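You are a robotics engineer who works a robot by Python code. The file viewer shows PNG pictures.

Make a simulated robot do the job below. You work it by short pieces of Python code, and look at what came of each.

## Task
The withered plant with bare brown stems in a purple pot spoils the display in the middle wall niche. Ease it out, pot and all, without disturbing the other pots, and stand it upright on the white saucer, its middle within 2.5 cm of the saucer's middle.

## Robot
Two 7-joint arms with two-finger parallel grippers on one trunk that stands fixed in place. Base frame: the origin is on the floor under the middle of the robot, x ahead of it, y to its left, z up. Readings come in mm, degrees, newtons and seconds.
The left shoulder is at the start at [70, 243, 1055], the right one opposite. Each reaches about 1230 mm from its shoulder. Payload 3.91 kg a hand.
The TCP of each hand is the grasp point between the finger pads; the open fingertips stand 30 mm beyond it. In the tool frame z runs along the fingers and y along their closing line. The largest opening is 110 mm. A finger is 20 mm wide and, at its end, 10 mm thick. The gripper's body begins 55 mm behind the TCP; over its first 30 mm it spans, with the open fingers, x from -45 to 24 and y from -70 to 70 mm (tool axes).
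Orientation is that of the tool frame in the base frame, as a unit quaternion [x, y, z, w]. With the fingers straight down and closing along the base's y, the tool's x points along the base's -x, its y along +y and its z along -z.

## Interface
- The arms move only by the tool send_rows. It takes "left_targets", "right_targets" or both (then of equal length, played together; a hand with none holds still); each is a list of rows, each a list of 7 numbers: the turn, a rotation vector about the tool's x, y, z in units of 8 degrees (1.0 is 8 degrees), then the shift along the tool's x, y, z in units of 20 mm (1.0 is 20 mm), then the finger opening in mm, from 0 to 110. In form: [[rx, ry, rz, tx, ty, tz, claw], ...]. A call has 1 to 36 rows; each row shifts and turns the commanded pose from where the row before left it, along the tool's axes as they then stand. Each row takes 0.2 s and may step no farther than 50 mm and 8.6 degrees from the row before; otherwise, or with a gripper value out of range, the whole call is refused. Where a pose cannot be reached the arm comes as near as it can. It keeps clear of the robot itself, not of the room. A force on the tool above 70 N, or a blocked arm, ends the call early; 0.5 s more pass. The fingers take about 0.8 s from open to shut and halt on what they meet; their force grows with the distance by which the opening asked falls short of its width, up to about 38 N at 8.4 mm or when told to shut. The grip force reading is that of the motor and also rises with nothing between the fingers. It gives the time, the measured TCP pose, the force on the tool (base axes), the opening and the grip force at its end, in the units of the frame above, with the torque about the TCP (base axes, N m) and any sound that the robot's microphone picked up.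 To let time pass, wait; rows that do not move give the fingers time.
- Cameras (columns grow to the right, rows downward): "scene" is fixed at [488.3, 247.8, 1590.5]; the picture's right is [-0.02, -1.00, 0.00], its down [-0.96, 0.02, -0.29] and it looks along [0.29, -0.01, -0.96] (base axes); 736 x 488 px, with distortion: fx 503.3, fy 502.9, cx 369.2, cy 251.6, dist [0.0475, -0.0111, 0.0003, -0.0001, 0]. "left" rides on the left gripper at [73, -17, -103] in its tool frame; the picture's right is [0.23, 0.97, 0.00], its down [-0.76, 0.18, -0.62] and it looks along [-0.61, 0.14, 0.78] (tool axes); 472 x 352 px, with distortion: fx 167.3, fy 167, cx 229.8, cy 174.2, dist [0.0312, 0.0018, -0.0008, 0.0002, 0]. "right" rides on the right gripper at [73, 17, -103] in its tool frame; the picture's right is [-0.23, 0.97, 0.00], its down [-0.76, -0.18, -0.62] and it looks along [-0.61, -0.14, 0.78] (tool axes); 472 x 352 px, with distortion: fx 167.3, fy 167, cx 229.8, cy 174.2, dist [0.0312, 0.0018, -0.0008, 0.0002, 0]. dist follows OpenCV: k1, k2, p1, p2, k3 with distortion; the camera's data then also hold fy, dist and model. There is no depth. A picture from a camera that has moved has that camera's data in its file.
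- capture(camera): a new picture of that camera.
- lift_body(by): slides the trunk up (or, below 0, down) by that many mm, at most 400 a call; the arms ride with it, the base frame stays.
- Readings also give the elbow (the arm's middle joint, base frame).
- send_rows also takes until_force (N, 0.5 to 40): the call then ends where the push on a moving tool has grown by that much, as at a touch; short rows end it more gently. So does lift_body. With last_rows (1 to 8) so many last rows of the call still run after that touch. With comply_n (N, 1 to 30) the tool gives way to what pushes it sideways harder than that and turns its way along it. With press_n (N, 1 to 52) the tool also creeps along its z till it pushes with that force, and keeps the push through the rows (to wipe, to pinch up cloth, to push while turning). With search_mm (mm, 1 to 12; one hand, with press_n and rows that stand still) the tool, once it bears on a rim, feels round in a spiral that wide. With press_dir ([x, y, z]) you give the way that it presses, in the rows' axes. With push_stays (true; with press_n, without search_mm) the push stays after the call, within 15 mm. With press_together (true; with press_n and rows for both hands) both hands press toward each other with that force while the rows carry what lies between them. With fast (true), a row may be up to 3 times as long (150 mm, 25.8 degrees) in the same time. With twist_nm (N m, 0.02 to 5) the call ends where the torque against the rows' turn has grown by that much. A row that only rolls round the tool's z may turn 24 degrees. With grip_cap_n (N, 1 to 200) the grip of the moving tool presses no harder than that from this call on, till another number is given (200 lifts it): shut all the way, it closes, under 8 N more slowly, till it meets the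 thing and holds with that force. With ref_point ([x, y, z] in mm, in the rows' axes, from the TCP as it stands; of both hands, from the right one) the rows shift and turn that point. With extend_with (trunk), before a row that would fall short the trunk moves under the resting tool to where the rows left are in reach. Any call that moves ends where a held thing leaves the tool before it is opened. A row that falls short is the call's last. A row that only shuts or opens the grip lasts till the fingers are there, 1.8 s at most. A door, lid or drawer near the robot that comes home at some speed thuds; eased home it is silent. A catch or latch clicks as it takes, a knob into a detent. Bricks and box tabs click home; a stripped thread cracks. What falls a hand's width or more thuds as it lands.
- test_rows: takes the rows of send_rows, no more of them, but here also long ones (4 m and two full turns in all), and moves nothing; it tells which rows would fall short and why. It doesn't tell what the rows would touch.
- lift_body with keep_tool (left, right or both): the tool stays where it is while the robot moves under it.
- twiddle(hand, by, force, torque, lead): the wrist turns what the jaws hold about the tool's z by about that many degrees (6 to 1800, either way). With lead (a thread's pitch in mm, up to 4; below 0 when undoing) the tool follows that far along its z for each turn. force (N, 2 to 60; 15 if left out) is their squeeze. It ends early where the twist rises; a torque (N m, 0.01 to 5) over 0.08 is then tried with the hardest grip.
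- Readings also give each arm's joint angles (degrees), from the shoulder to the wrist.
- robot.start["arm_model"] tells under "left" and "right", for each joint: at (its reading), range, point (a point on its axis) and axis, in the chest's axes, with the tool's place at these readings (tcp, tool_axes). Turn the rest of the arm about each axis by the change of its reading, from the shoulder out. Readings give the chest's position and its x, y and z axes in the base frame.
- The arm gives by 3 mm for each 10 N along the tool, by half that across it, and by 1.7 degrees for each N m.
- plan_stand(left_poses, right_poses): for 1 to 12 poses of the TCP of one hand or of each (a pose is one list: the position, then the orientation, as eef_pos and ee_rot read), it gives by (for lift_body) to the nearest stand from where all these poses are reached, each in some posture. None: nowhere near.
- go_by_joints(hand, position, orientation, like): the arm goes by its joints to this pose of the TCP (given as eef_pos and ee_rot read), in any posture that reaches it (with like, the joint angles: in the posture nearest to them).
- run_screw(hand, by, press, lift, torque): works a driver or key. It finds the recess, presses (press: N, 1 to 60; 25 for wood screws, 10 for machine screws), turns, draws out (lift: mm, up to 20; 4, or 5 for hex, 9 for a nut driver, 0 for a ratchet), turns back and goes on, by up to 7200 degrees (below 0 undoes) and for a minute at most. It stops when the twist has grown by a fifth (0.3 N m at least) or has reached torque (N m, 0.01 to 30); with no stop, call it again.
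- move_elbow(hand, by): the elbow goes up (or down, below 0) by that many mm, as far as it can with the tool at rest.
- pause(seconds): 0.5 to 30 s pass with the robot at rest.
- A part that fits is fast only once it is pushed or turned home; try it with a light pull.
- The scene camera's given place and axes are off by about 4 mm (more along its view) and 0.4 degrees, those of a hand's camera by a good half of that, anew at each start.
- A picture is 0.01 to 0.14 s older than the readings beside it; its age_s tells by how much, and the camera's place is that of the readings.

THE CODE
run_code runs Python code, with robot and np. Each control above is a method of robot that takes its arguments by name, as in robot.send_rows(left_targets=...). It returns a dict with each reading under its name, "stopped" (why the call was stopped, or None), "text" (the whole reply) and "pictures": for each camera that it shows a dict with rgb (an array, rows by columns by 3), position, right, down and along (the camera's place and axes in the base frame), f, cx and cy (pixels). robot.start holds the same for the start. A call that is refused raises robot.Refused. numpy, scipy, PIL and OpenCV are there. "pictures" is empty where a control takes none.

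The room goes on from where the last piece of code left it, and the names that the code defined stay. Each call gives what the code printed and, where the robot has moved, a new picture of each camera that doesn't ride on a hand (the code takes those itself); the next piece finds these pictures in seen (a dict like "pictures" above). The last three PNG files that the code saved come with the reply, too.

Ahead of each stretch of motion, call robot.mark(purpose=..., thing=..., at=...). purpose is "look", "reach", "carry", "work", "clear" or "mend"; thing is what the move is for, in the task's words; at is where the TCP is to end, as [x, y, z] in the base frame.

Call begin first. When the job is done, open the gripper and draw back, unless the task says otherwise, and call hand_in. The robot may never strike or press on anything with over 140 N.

Request:
begin()

```text
The code runs in /workdir/runs/start0.
clock: 0.0
left_eef_pos: [393.1, 609.0, 960.0]
left_ee_rot: [0.001, 1.0, 0.0, -0.001]
left_wrist_force: [-0.1, 0.3, 0.5]
left_torque: [-0.01, 0.03, 0.02]
left_finger_gap: 110.2
left_gripper_force: 0.1
left_joint angles: [-45.9, 69.3, 70.2, 132.2, 93.8, -115.8, 25.0]
left_elbow: [-33.3, 764.6, 937.7]
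right_eef_pos: [795.6, 12.4, 1014.2]
right_ee_rot: [0.0, 1.0, -0.001, 0.0]
right_wrist_force: [-0.1, -0.2, 0.2]
right_torque: [-0.01, 0.01, -0.02]
right_finger_gap: 109.9
right_gripper_force: 0.2
right_joint angles: [81.9, 20.2, -61.7, 92.2, 82.4, -115.4, 68.3]
right_elbow: [589.2, -398.6, 1000.9]
trunk travel left (down, up): [-500.0, 440.0]
chest position: [7.1, 3.6, 1054.8]
chest axes: [[1.0, -0.0002, -0.007], [0.0002, 1.0, -0.0039], [0.007, 0.0039, 1.0]]
at 0 s; pictures: scene
```

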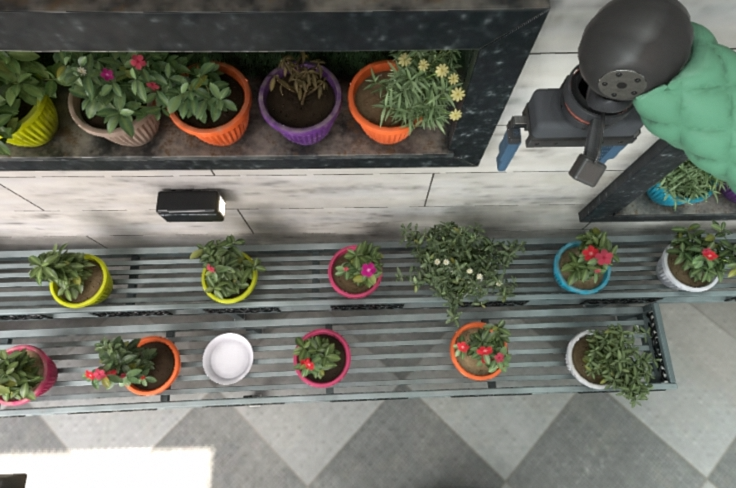

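```python
from PIL import Image
import cv2, json
print(robot.start.keys())
for k,v in robot.start.items():
    if k not in ('pictures',): print(k, v)
P={}
for c in ['scene','left','right']:
    r=robot.capture(camera=c)
    p=r['pictures'][c]; P[c]=p
    print({k:v for k,v in p.items() if k!='rgb'})
    im=Image.fromarray(p['rgb']); im=im.resize((im.width*2,im.height*2),Image.LANCZOS); im.save(f'{c}0.png')
```

```text
dict_keys(['stopped', 'text', 'clock', 'left_eef_pos', 'left_ee_rot', 'left_wrist_force', 'left_torque', 'left_finger_gap', 'left_gripper_force', 'left_joint angles', 'left_elbow', 'right_eef_pos', 'right_ee_rot', 'right_wrist_force', 'right_torque', 'right_finger_gap', 'right_gripper_force', 'right_joint angles', 'right_elbow', 'trunk travel left (down, up)', 'chest position', 'chest axes', 'pictures', 'arm_model'])
stopped None
text clock: 0.0
left_eef_pos: [393.1, 609.0, 960.0]
left_ee_rot: [0.001, 1.0, 0.0, -0.001]
left_wrist_force: [-0.1, 0.3, 0.5]
left_torque: [-0.01, 0.03, 0.02]
left_finger_gap: 110.2
left_gripper_force: 0.1
left_joint angles: [-45.9, 69.3, 70.2, 132.2, 93.8, -115.8, 25.0]
left_elbow: [-33.3, 764.6, 937.7]
right_eef_pos: [795.6, 12.4, 1014.2]
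right_ee_rot: [0.0, 1.0, -0.001, 0.0]
right_wrist_force: [-0.1, -0.2, 0.2]
right_torque: [-0.01, 0.01, -0.02]
right_finger_gap: 109.9
right_gripper_force: 0.2
right_joint angles: [81.9, 20.2, -61.7, 92.2, 82.4, -115.4, 68.3]
right_elbow: [589.2, -398.6, 1000.9]
trunk travel left (down, up): [-500.0, 440.0]
chest position: [7.1, 3.6, 1054.8]
chest axes: [[1.0, -0.0002, -0.007], [0.0002, 1.0, -0.0039], [0.007, 0.0039, 1.0]]
clock 0.0
left_eef_pos [393.1, 609.0, 960.0]
left_ee_rot [0.001, 1.0, 0.0, -0.001]
left_wrist_force [-0.1, 0.3, 0.5]
left_torque [-0.01, 0.03, 0.02]
left_finger_gap 110.2
left_gripper_force 0.1
left_joint angles [-45.9, 69.3, 70.2, 132.2, 93.8, -115.8, 25.0]
left_elbow [-33.3, 764.6, 937.7]
right_eef_pos [795.6, 12.4, 1014.2]
right_ee_rot [0.0, 1.0, -0.001, 0.0]
right_wrist_force [-0.1, -0.2, 0.2]
right_torque [-0.01, 0.01, -0.02]
right_finger_gap 109.9
right_gripper_force 0.2
right_joint angles [81.9, 20.2, -61.7, 92.2, 82.4, -115.4, 68.3]
right_elbow [589.2, -398.6, 1000.9]
trunk travel left (down, up) [-500.0, 440.0]
chest position [7.1, 3.6, 1054.8]
chest axes [[1.0, -0.0002, -0.007], [0.0002, 1.0, -0.0039], [0.007, 0.0039, 1.0]]
arm_model {'left': {'at': [-45.93, 69.27, 70.17, 132.23, 93.8, -115.75, 24.99], 'range': [[-66.0, 170.0], [-23.0, 147.0], [-147.0, 147.0], [2.0, 144.0], [-164.0, 164.0], [-115.0, 115.0], [-172.0, 172.0]], 'point': [[62.6, 151.8, 1.8], [62.5, 238.4, 2.1], [21.6, 390.3, -37.6], [-42.0, 757.0, -116.2], [102.2, 729.7, -42.8], [377.4, 599.5, 107.3], [378.1, 599.9, 52.3]], 'axis': [[0.0, -1.0, -0.0039], [0.7006, 0.0028, -0.7135], [0.2526, -0.9362, 0.2444], [0.4327, -0.1167, -0.894], [-0.8106, 0.3837, -0.4424], [-0.4224, -0.9063, -0.0121], [-0.0131, -0.0072, 0.9999]], 'slides': [False, False, False, False, False, False, False], 'tcp':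 [379.8, 600.9, -82.6], 'tool_axes': [[-0.9999, 0.0001, -0.0131], [0.0, 1.0, 0.0072], [0.0131, 0.0072, -0.9999]]}, 'right': {'at': [81.94, 20.21, -61.65, 92.23, 82.36, -115.35, 68.31], 'range': [[-66.0, 170.0], [-23.0, 147.0], [-147.0, 147.0], [2.0, 144.0], [-164.0, 164.0], [-115.0, 115.0], [-172.0, 172.0]], 'point': [[62.6, -159.9, 0.6], [62.6, -246.6, 0.2], [213.5, -302.5, -20.3], [579.1, -402.5, -52.0], [666.5, -280.4, 13.9], [777.8, 3.7, 162.6], [778.6, 4.0, 107.6]], 'axis': [[0.0, -1.0, -0.0039], [-0.1332, 0.0038, -0.9911], [0.9301, -0.345, -0.1263], [-0.0454, -0.4491, 0.8923], [0.328, 0.837, 0.4379], [0.9292, -0.3695, 0.0102], [0.0135, 0.0063, -0.9999]], 'slides': [False, False, False, False, False, False, False], 'tcp': [780.4, 4.9, -27.4], 'tool_axes': [[-0.9999, -0.0001, -0.0135], [-0.0002, 1.0, 0.0063], [0.0135, 0.0063, -0.9999]]}}
{'position': array([ 488.3,  247.8, 1590.5]), 'right': array([-0.0173, -0.9999,  0.    ]), 'down': array([-0.9556,  0.0166, -0.2941]), 'along': array([ 0.2941, -0.0051, -0.9558]), 'f': 503.3, 'cx': 369.2, 'cy': 251.6, 'fy': 502.9, 'dist': array([ 0.0475, -0.0111,  0.0003, -0.0001,  0.    ]), 'model': 'radial', 'age_s': 0.091}
{'position': array([ 320.6,  591. , 1064.3]), 'right': array([-2.279e-01,  9.737e-01, -7.000e-04]), 'down': array([0.7619, 0.1787, 0.6225]), 'along': array([ 0.6064,  0.1413, -0.7825]), 'f': 167.3, 'cx': 229.8, 'cy': 174.2, 'fy': 167.0, 'dist': array([ 0.0312,  0.0018, -0.0008,  0.0002,  0.    ]), 'model': 'radial', 'age_s': 0.073}
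{'position': array([ 722.6,   29.7, 1118.1]), 'right': array([ 0.2275,  0.9738, -0.0011]), 'down': array([ 0.7604, -0.1769,  0.6249]), 'along': array([ 0.6083, -0.143 , -0.7807]), 'f': 167.3, 'cx': 229.8, 'cy': 174.2, 'fy': 167.0, 'dist': array([ 0.0312,  0.0018, -0.0008,  0.0002,  0.    ]), 'model': 'radial', 'age_s': 0.089}
at 0 s; pictures: scene0.png, left0.png, right0.png
```

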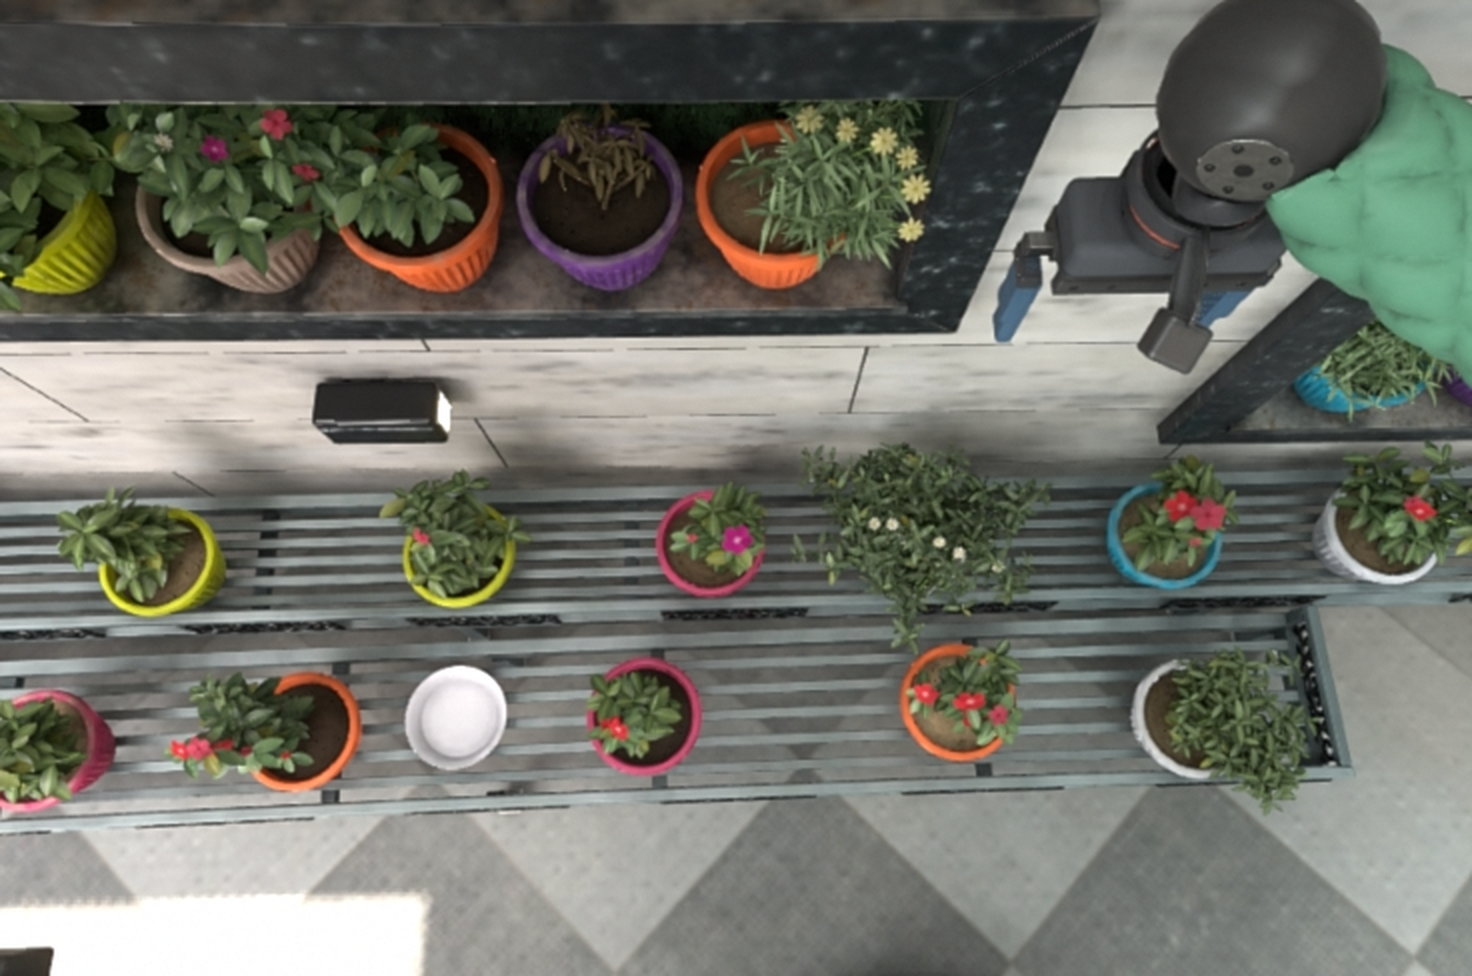

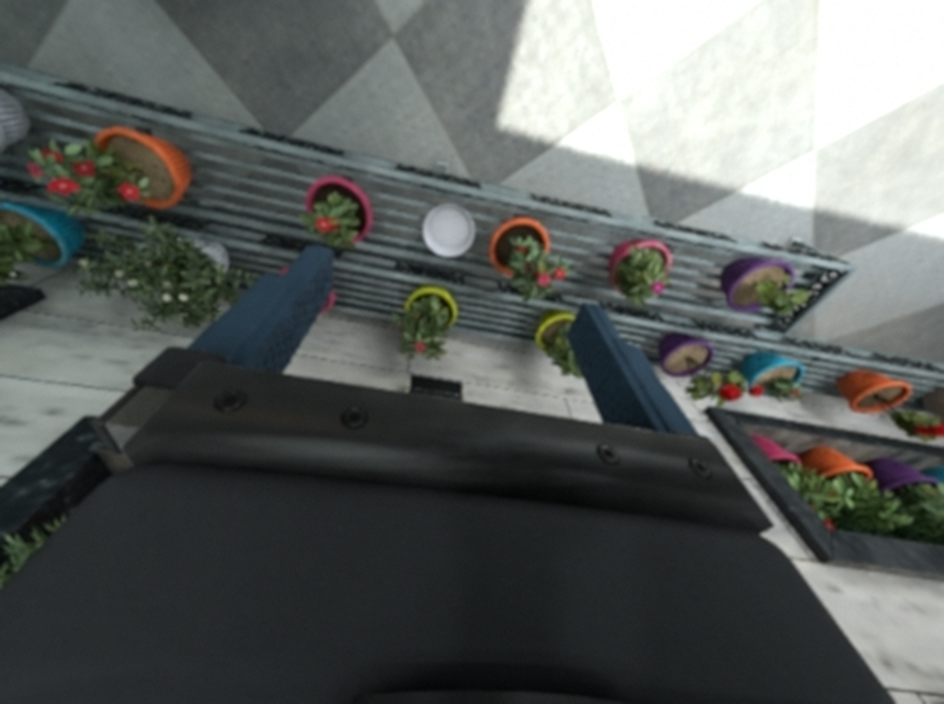

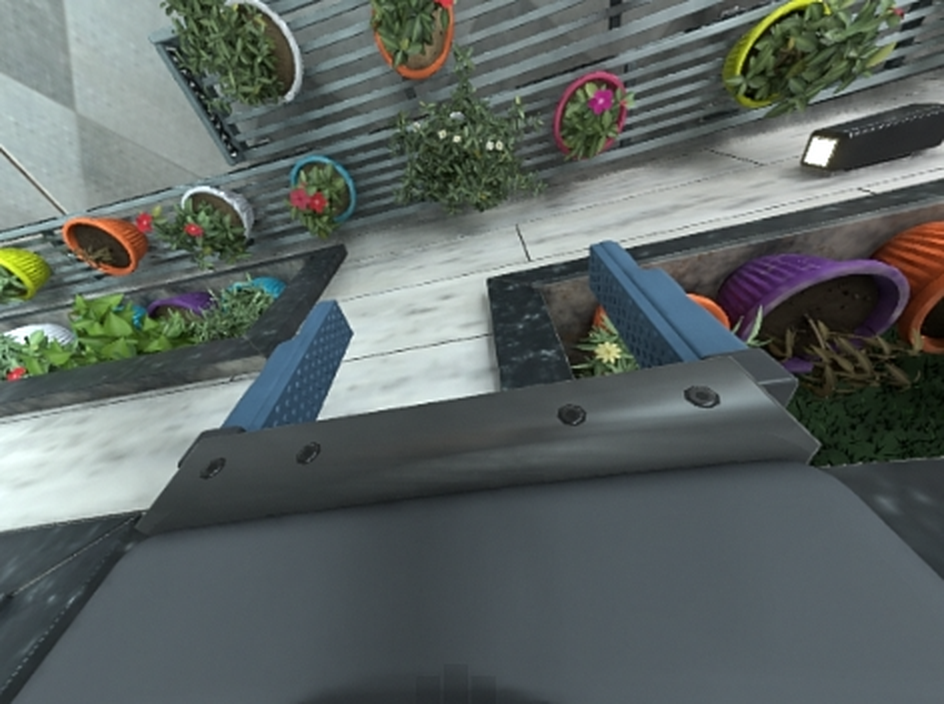

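```python
from scipy.spatial.transform import Rotation as Rot
from scipy.optimize import least_squares
from PIL import ImageDraw
def Kof(p): return np.array([[p['f'],0,p['cx']],[0,p['fy'],p['cy']],[0,0,1.]])
def Rof(p):
    M=np.array([p['right'],p['down'],p['along']],float); u,s,vt=np.linalg.svd(M); return u@vt
def ray(p,uv):
    n=cv2.undistortPoints(np.array([[uv]],float),Kof(p),np.array(p['dist'],float))[0,0]
    d=Rof(p).T@np.array([n[0],n[1],1.]); return d/np.linalg.norm(d)
def proj(p,X):
    X=np.atleast_2d(np.array(X,float)); c=(X-p['position'])@Rof(p).T
    return cv2.projectPoints(c,np.zeros(3),np.zeros(3),Kof(p),np.array(p['dist'],float))[0][:,0]
def tri(obs):
    A=np.zeros((3,3));b=np.zeros(3)
    for p,uv in obs:
        d=ray(p,uv);M=np.eye(3)-np.outer(d,d);A+=M;b+=M@p['position']
    X=np.linalg.solve(A,b)
    return X.round(1),[np.round(proj(p,X)[0]-uv,1) for p,uv in obs]
def onp(p,uv,ax,val):
    d=ray(p,uv); return p['position']+d*(val-p['position'][ax])/d[ax]
def crop(p,box,s,name,grid=10,pts=None,gamma=1.0):
    x0,y0,x1,y1=box
    a=p['rgb']
    if gamma!=1: a=(255*(a/255.)**gamma).astype(np.uint8)
    im=Image.fromarray(a).crop(box).resize(((x1-x0)*s,(y1-y0)*s),Image.BICUBIC)
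    d=ImageDraw.Draw(im)
    if grid:
        for x in range((x0+grid-1)//grid*grid,x1,grid):
            X=(x-x0+.5)*s; d.line([(X,0),(X,8)],fill='yellow'); d.text((X+2,8),str(x),fill='yellow')
        for y in range((y0+grid-1)//grid*grid,y1,grid):
            Y=(y-y0+.5)*s; d.line([(0,Y),(8,Y)],fill='yellow'); d.text((10,Y-4),str(y),fill='yellow')
    if pts is not None:
        for u,v in pts:
            X=(u-x0+.5)*s;Y=(v-y0+.5)*s; d.ellipse([X-1.5,Y-1.5,X+1.5,Y+1.5],fill='cyan')
    im.save(name)
crop(P['scene'],(220,0,560,190),4,'a.png',20,gamma=0.7)
crop(P['right'],(230,40,472,250),5,'b.png',20,gamma=0.7)
crop(P['left'],(130,70,330,210),6,'c.png',20)
```

```text
at 0 s; pictures: a.png, b.png, c.png
```

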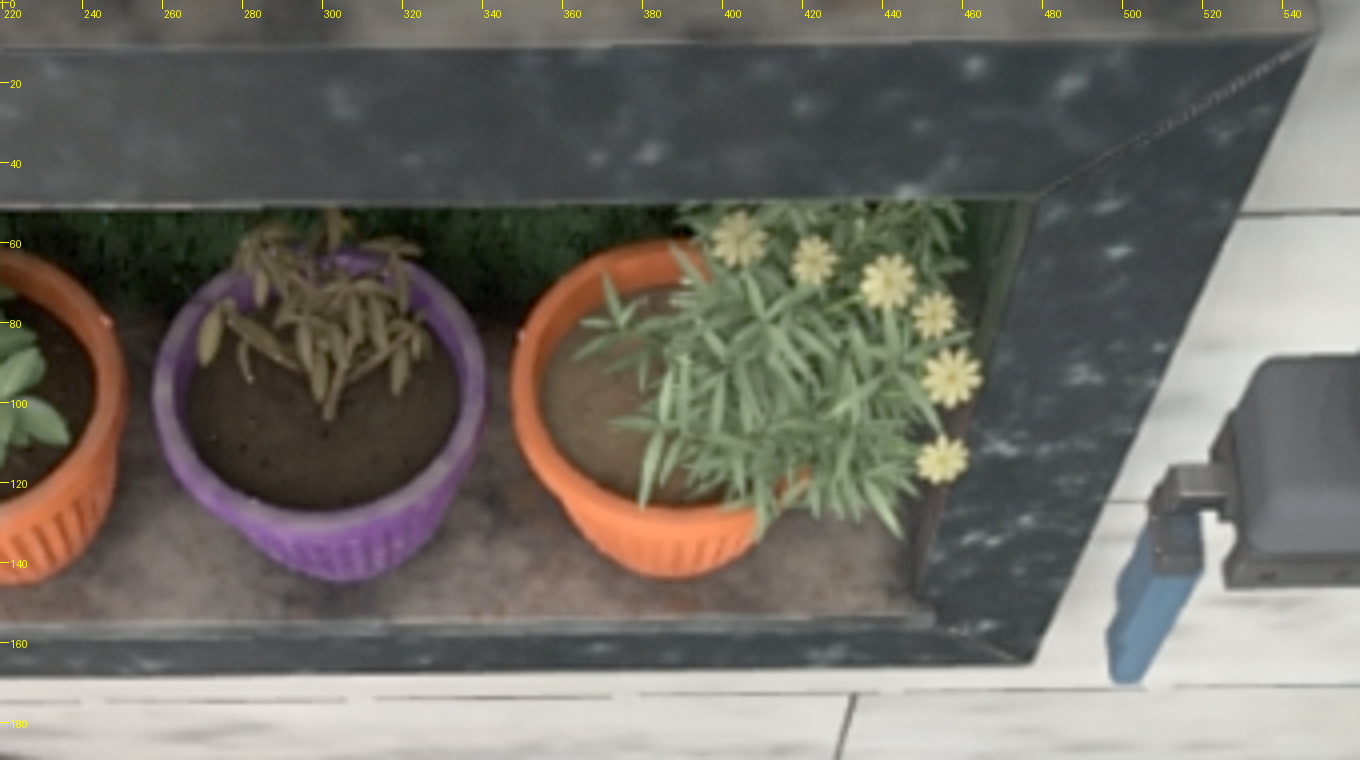

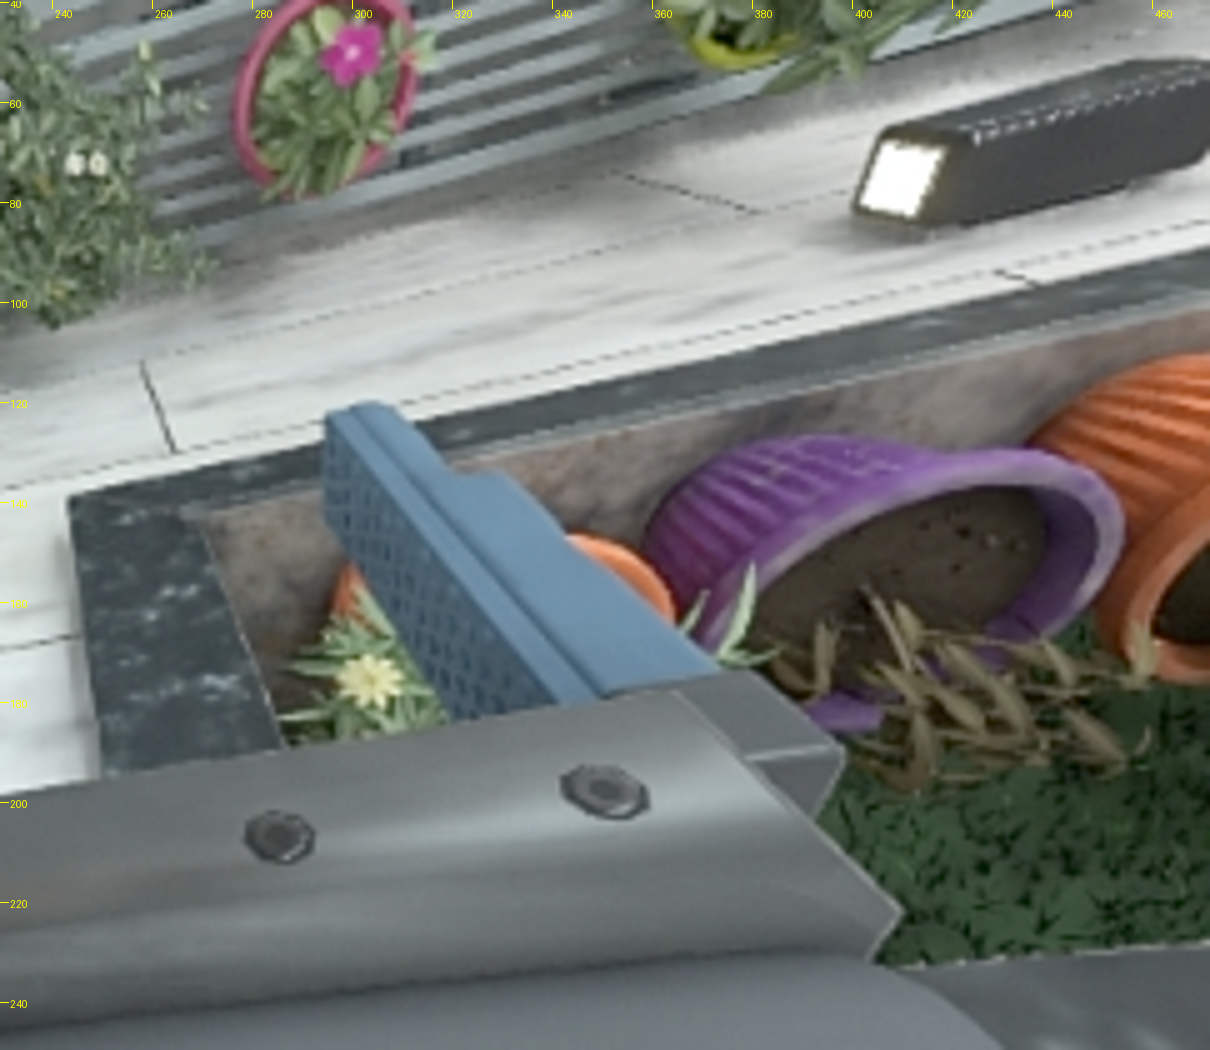

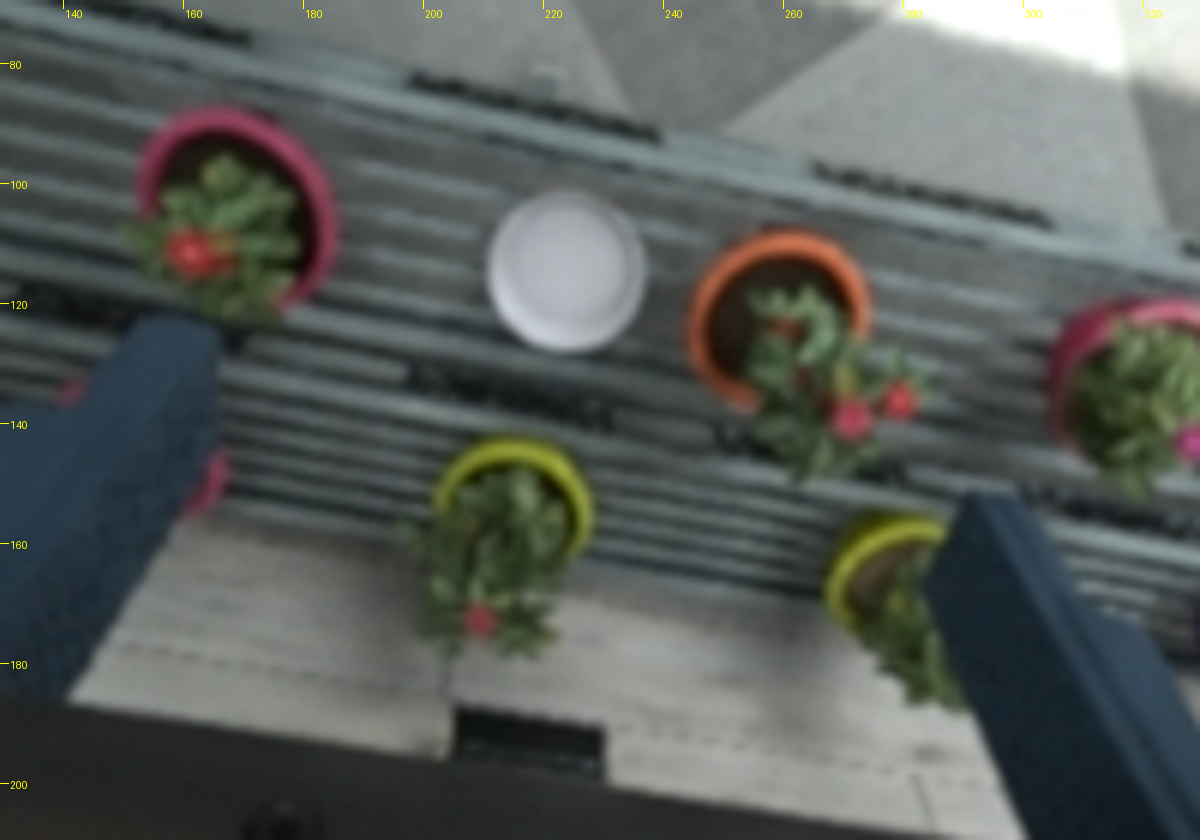

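```python
S,L,Rr=P['scene'],P['left'],P['right']
for n,o in dict(outer=[(S,(477.5,165)),(Rr,(243.5,138.9))],inner=[(S,(453.2,156.2)),(Rr,(267.5,143.1))],stem=[(S,(301.5,103.7)),(Rr,(402.5,157.5))],
  yfl=[(S,(455,114.5)),(Rr,(303.5,175.9))],joint=[(S,(433.2,172.7)),(Rr,(264.5,129.9))],mag=[(S,(368.3,269.6)),(Rr,(300,50))],
  saucer=[(S,(227.7,358.3)),(L,(224,114.7))],red=[(S,(308,364)),(L,(161.3,111.5))],red2=[(S,(210,268.5)),(L,(209.7,173))],red3=[(S,(88.5,374.5)),(L,(279.3,136.3))]).items():
    print(n,tri(o))
crop(S,(240,40,360,160),9,'a.png',10,gamma=0.7)
crop(Rr,(350,110,472,210),9,'b.png',10,gamma=0.7)
crop(S,(130,290,360,420),5,'c.png',10)
```

```text
outer (array([961.9,  16.3, 648.5]), [array([ 0. , -0.3]), array([-0. , -0.2])])
inner (array([948.4,  78.2, 720.4]), [array([ 0.3, -1.8]), array([-0. , -1.3])])
stem (array([1021.4,  362.1,  787.2]), [array([ 0.1, -0.4]), array([ 0.1, -0.3])])
yfl (array([919.6, 107.3, 904.6]), [array([ 0.1, -0.1]), array([ 0. , -0.1])])
joint (array([996.6,  93.1, 545.4]), [array([-0. , -0.4]), array([-0. , -0.3])])
mag (array([804.9, 245.5, 421.4]), [array([-0.4, -0.9]), array([-0.3, -0.7])])
saucer (array([622. , 630.3, 187. ]), [array([0.2, 0.2]), array([0.1, 0.1])])
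red (array([584.9, 386.1, 417.3]), [array([-0.3, -0.4]), array([-0.2, -0.3])])
red2 (array([800.1, 609.1, 464.2]), [array([0.2, 0.1]), array([0.1, 0.1])])
red3 (array([569.5, 855.8, 443.2]), [array([1.9, 0.5]), array([0.7, 0.6])])
at 0 s; pictures: a.png, b.png, c.png
```

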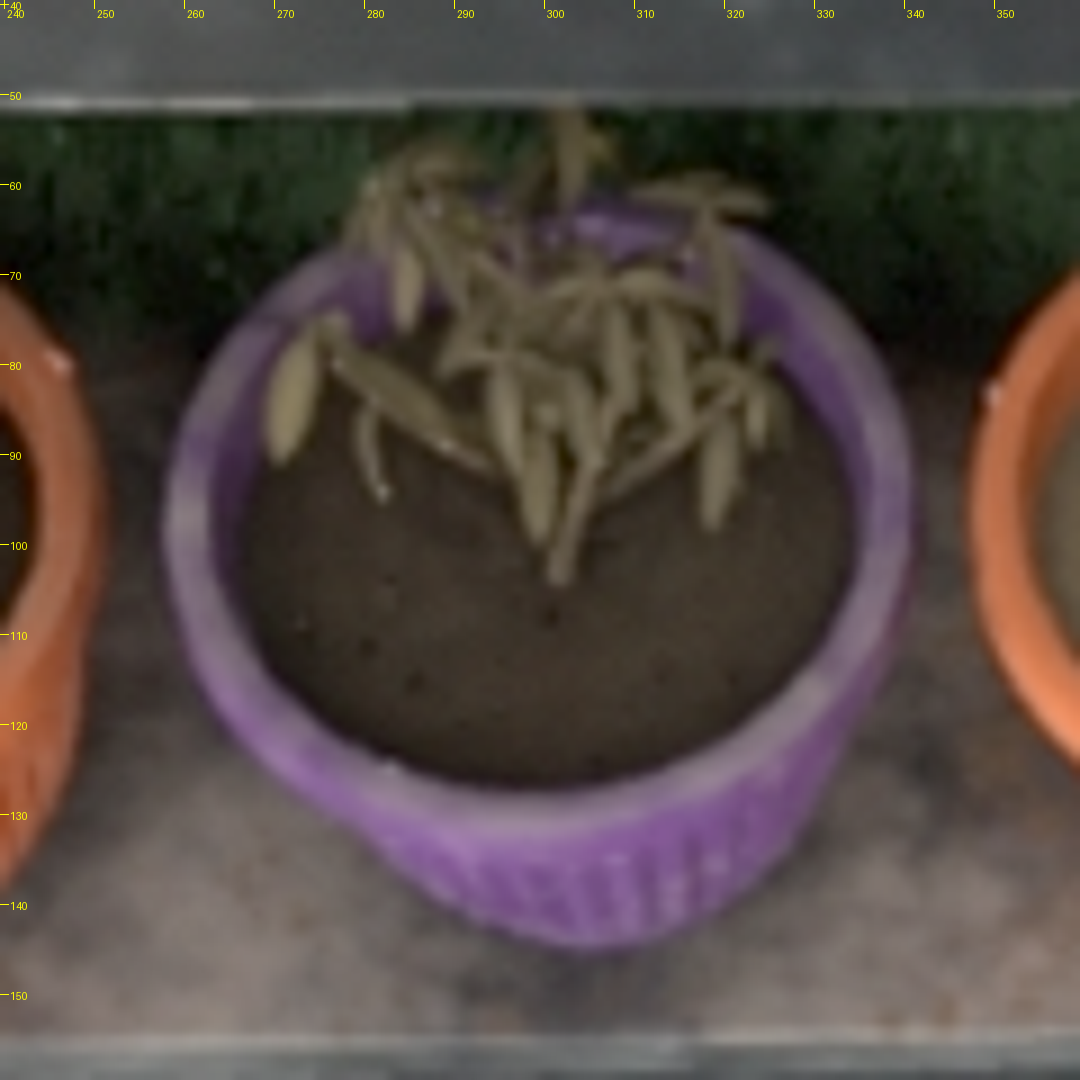

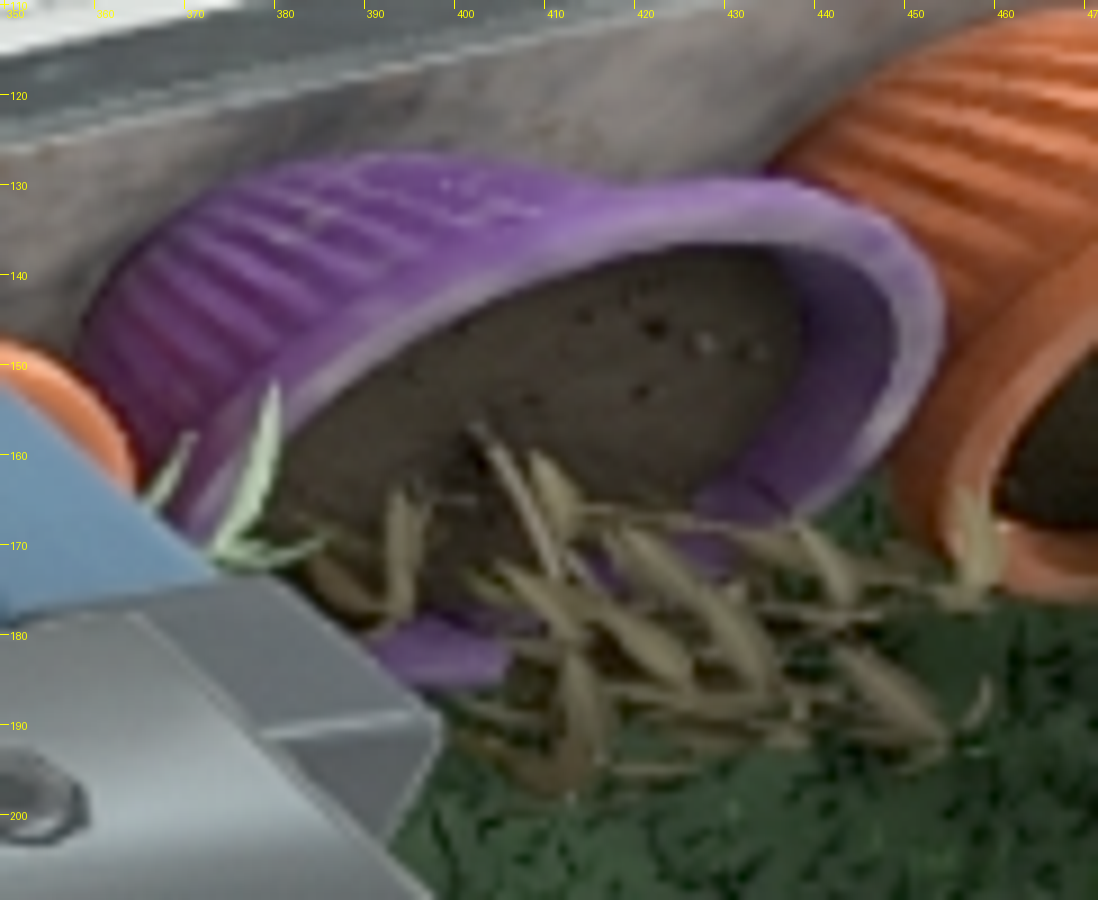

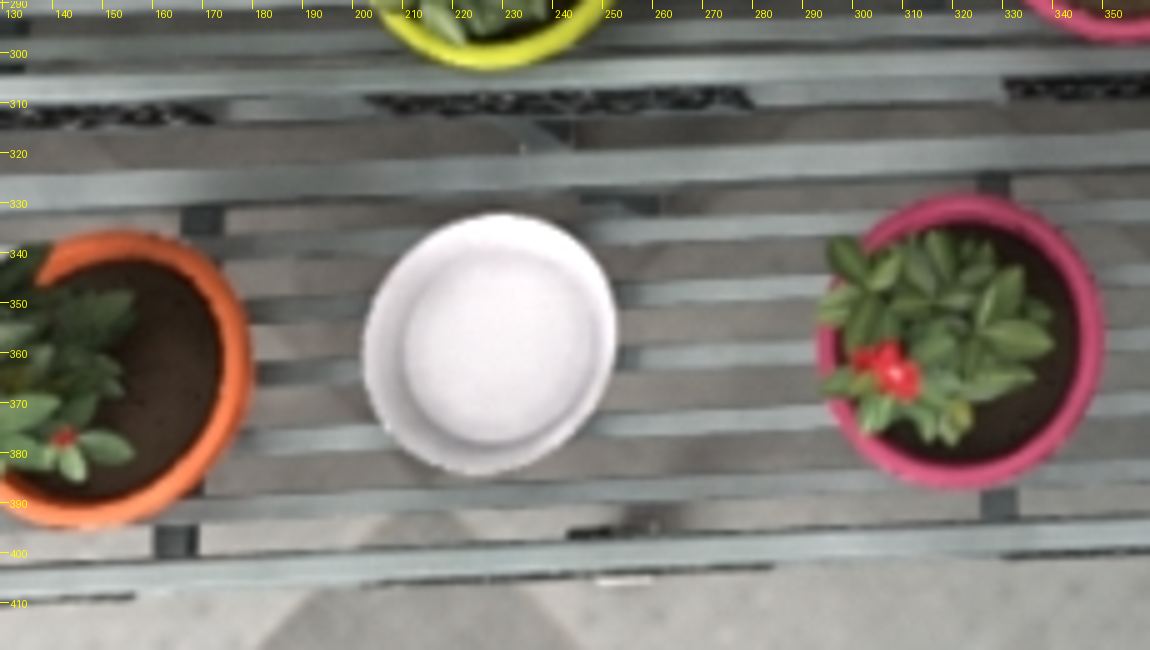

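```python
def cp(pts,x0,y0,s): return [(x0+X/s-.5,y0+Y/s-.5) for X,Y in pts]
def circ(c,r,n=360):
    t=np.linspace(0,2*np.pi,n,endpoint=False); return np.c_[c[0]+r*np.cos(t),c[1]+r*np.sin(t),np.full(n,c[2])]
def cres(p,uvs,c,r):
    out=[]
    for uv in uvs:
        X=onp(p,uv,2,c[2]); out.append(np.hypot(*(X[:2]-c[:2]))-r)
    return out
si=cp([(210,520),(225,620),(280,700),(390,760),(530,790),(650,775),(760,715),(830,630),(862,500),(850,410),(800,325),(225,430)],240,40,9)
so=cp([(165,520),(180,420),(235,330),(320,255),(750,230),(850,320),(905,420),(915,500)],240,40,9)
ri=cp([(285,430),(370,365),(480,300),(600,258),(720,242),(820,255),(880,300),(895,360),(865,430),(790,490)],350,110,9)
ro=cp([(945,320),(925,400),(870,465),(800,515),(470,685)],350,110,9)
f=lambda v: cres(S,si,v[:3],v[3])+cres(Rr,ri,v[:3],v[3])+cres(S,so,v[:3],v[4])+cres(Rr,ro,v[:3],v[4])
o=least_squares(f,[1020,360,810,65,75]); print(o.x.round(1),np.round(o.fun,1))
pot=o.x
# base
sb=cp([(420,890),(500,930),(600,950),(700,925),(780,860)],240,40,9)
rb=cp([(80,340),(130,260),(220,195),(320,160)],350,110,9)
o2=least_squares(lambda v: cres(S,sb,np.r_[pot[:2],v[0]],v[1])+cres(Rr,rb,np.r_[pot[:2],v[0]],v[1]),[700,50]); print('base',o2.x.round(1),np.round(o2.fun,1))
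# dirt marks
print(tri([(S,cp([(415,682)],240,40,9)[0]),(Rr,cp([(585,315)],350,110,9)[0])]))
print(tri([(S,cp([(368,648)],240,40,9)[0]),(Rr,cp([(655,326)],350,110,9)[0])]))
print(tri([(S,cp([(552,616)],240,40,9)[0]),(Rr,cp([(532,400)],350,110,9)[0])]))
# frame
for n,uv in dict(topin_r=(478,48.5),topin_m=(300,51),topin_l=(100,52),topout=(548,8.5),botin=(453.2,156.2),botin_m=(300,156.5),botin_m2=(300,154.5),botout_m=(300,168),botout_l=(20,170)).items():
    print(n,onp(S,uv,0,962).round(1))
for uv in cp([(900,967),(1205,947),(470,455),(1200,290),(1200,312),(1200,247)],230,40,5): print(onp(Rr,uv,0,962).round(1))
# saucer
ss=cp([(363,355),(385,275),(440,228),(500,213),(570,238),(615,310),(605,385),(550,448),(475,475),(400,440)],130,290,5)
ls=cp([(488,270),(512,215),(567,190),(622,215),(646,270),(622,328),(567,352),(512,328)],130,70,6)
o3=least_squares(lambda v: cres(S,ss,v[:3],v[3])+cres(L,ls,v[:3],v[3]),[620,630,190,70]); print('saucer',o3.x.round(1),np.round(o3.fun,1))
```

```text
[1029.3  364.4  800.6   65.7   74.8] [ 0.1  1.5  1.5 -0.9 -0.4  0.8  0.8  0.1 -0.9 -0.2  0.2  0.1  0.4 -0.9
 -0.1 -0.6 -1.4 -1.1 -0.4  1.4  2.4 -2.4 -0.1  0.4 -0.4 -0.8  0.8 -0.1
  0.7  0.6 -0.3  1.5  0.7 -2.9 -0.1]
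base [715.3  52.2] [ 0.4 -0.7  0.9  1.   0.  -0.5  1.  -0.  -2. ]
(array([1008.6,  394.2,  767. ]), [array([-0.1,  0.5]), array([-0.1,  0.4])])
(array([1010. ,  402.6,  775.7]), [array([-0.1,  1. ]), array([-0.1,  0.8])])
(array([1006.5,  362. ,  795.9]), [array([ 0. , -0.3]), array([ 0. , -0.2])])
topin_r [ 962.    88.7 1000.6]
topin_m [ 962.   335.4 1001.2]
topin_l [ 962.   607.8 1001. ]
topout [ 962.    16.4 1070.7]
botin [962.   72.5 687.1]
botin_m [962.  375.9 696. ]
botin_m2 [962.  374.8 704.1]
botout_m [962.  382.5 646.2]
botout_l [962.  942.9 650.2]
[962.  204.3 994.2]
[962.  262.  995.4]
[962.  226.1 698.5]
[962.  533.5 690.5]
[962.  516.6 709.7]
[962.  569.7 649.3]
saucer [623.9 630.7 190.9  68.5] [-0.6  1.3  0.7  0.6 -0.8  0.  -0.2 -0.9  1.7 -1.   0.  -1.   1.4  0.1
 -0.3 -1.8  0.4  0.2]
at 0 s; pictures: none, as the robot has not moved
```

```python
from scipy.spatial.transform import Slerp
rs=cp([(770,250),(800,300),(795,370),(760,440),(700,495)],350,110,9)
s2=cp([(240,500),(780,365),(830,430),(855,520)],240,40,9)
o4=least_squares(lambda v: cres(S,s2,np.r_[pot[:2],v[0]],v[1])+cres(Rr,rs,np.r_[pot[:2],v[0]],v[1]),[780,60]); print('soil',o4.x.round(1),np.round(o4.fun,1))
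def toolR(a,opt,yaw=0):
    a=np.radians(a); z=np.array([np.sin(a),0,-np.cos(a)]); y=opt*np.array([np.cos(a),0,np.sin(a)]); x=np.cross(y,z)
    return Rot.from_euler('z',yaw,degrees=True)*Rot.from_matrix(np.c_[x,y,z])
def rows_from(poses,p0,R0):
    rows=[];p=np.array(p0,float);R=R0
    for q,Q,g in poses:
        rv=(R.inv()*Q).as_rotvec(degrees=True); t=R.inv().apply(np.array(q)-p)
        rows.append([*(rv/8),*(t/20),float(g)]); p=np.array(q,float);R=Q
    return [[float(x) for x in r] for r in rows]
def ease(n):
    s=np.arange(1,n+1)/n; return 0.5*s+0.5*(s*s*(3-2*s))
def seg(p0,R0,p1,R1,g0,g1,n,e=True):
    sl=Slerp([0,1],Rot.concatenate([R0,R1])); ss=ease(n) if e else np.arange(1,n+1)/n
    return [(np.array(p0)+(np.array(p1)-np.array(p0))*s,sl(min(s,1)),g0+(g1-g0)*s) for s in ss]
st=robot.start
p0=np.array(st['left_eef_pos']);R0=Rot.from_quat(st['left_ee_rot'])
for opt in (1,-1):
    Rg=toolR(25,opt); G=np.array([956,364,808.]); pre=G-Rg.apply([0,0,85])
    D=np.array([551,631,262.])
    poses=seg(p0,R0,pre,Rg,110,50,18)
    print(opt,pre.round(),robot.test_rows(left_targets=rows_from(poses,p0,R0))['text'])
    poses+=[(G,Rg,50),(G+[0,0,15],Rg,0),(G+[-170,0,20],Rg,0),(D+[0,0,350],Rg,0),(D,Rg,0)]
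    print(robot.test_rows(left_targets=rows_from(poses,p0,R0)))
    print(robot.plan_stand(left_poses=[[*map(float,q),*map(float,Rg.as_quat())] for q in (pre,G,D)]))
```

```text
soil [788.2  62.1] [ 1.3 -0.3  0.2  0.5 -0.2 -1.5 -1.3  1.   0.4]
1 [920. 364. 885.] every row is in reach
{'stopped': None, 'text': 'every row is in reach', 'every row is in reach': '', 'pictures': {}}
{'stopped': None, 'text': 'by: 0.0', 'by': 0.0, 'pictures': {}}
-1 [920. 364. 885.] every row is in reach
{'stopped': None, 'text': 'every row is in reach', 'every row is in reach': '', 'pictures': {}}
{'stopped': None, 'text': 'by: 0.0', 'by': 0.0, 'pictures': {}}
at 0 s; pictures: scene
```

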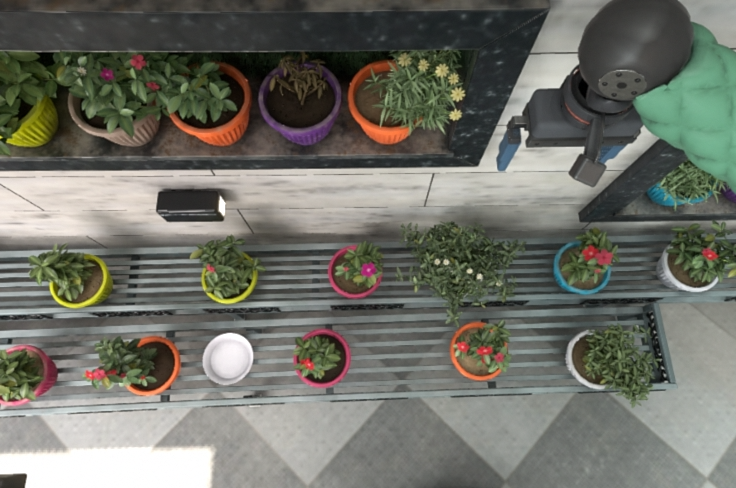

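```python
Rg=toolR(24,1); pre=np.array([888,364,862.])
robot.mark(purpose='reach',thing='withered plant in the purple pot',at=[950,364,814])
poses=seg(p0,R0,pre,Rg,110,40,16)
r=robot.send_rows(left_targets=rows_from(poses,p0,R0)); print(r['text'])
cur=(pre.copy(),Rg)
L1=robot.capture(camera='left')['pictures']['left']; S1=robot.capture(camera='scene')['pictures']['scene']
crop(L1,(0,0,472,352),3,'a.png',20,gamma=0.8)
crop(L1,(220,60,380,200),7,'b.png',10,gamma=0.7,pts=proj(L1,np.r_[circ(pot[:3],pot[3],60),circ(pot[:3],pot[4],60)]))
```

```text
clock: 4.4
left_eef_pos: [886.8, 361.7, 866.5]
left_ee_rot: [0.69, 0.693, 0.146, 0.15]
left_wrist_force: [0.0, 0.5, 0.5]
left_torque: [-0.01, 0.0, -0.01]
left_finger_gap: 39.6
left_gripper_force: 0.1
left_joint angles: [-57.7, 133.3, 42.9, 98.1, 89.9, -48.2, -40.5]
left_elbow: [414.2, 616.4, 1238.4]
right_eef_pos: [795.6, 12.5, 1014.3]
right_ee_rot: [0.0, 1.0, -0.001, -0.001]
right_wrist_force: [0.5, 0.2, -0.1]
right_torque: [0.02, 0.0, -0.01]
right_finger_gap: 109.9
right_gripper_force: 0.0
right_joint angles: [82.1, 20.1, -61.6, 92.7, 82.5, -115.7, 68.8]
right_elbow: [585.0, -399.1, 1001.4]
left joints allow a turn about the tool's z of: [130.0, -210.0]
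trunk travel left (down, up): [-500.0, 440.0]
chest position: [9.7, 3.1, 1053.7]
chest axes: [[0.9999, -0.0002, -0.0107], [0.0001, 1.0, -0.0024], [0.0107, 0.0024, 0.9999]]
at 4 s; pictures: scene, a.png, b.png
```

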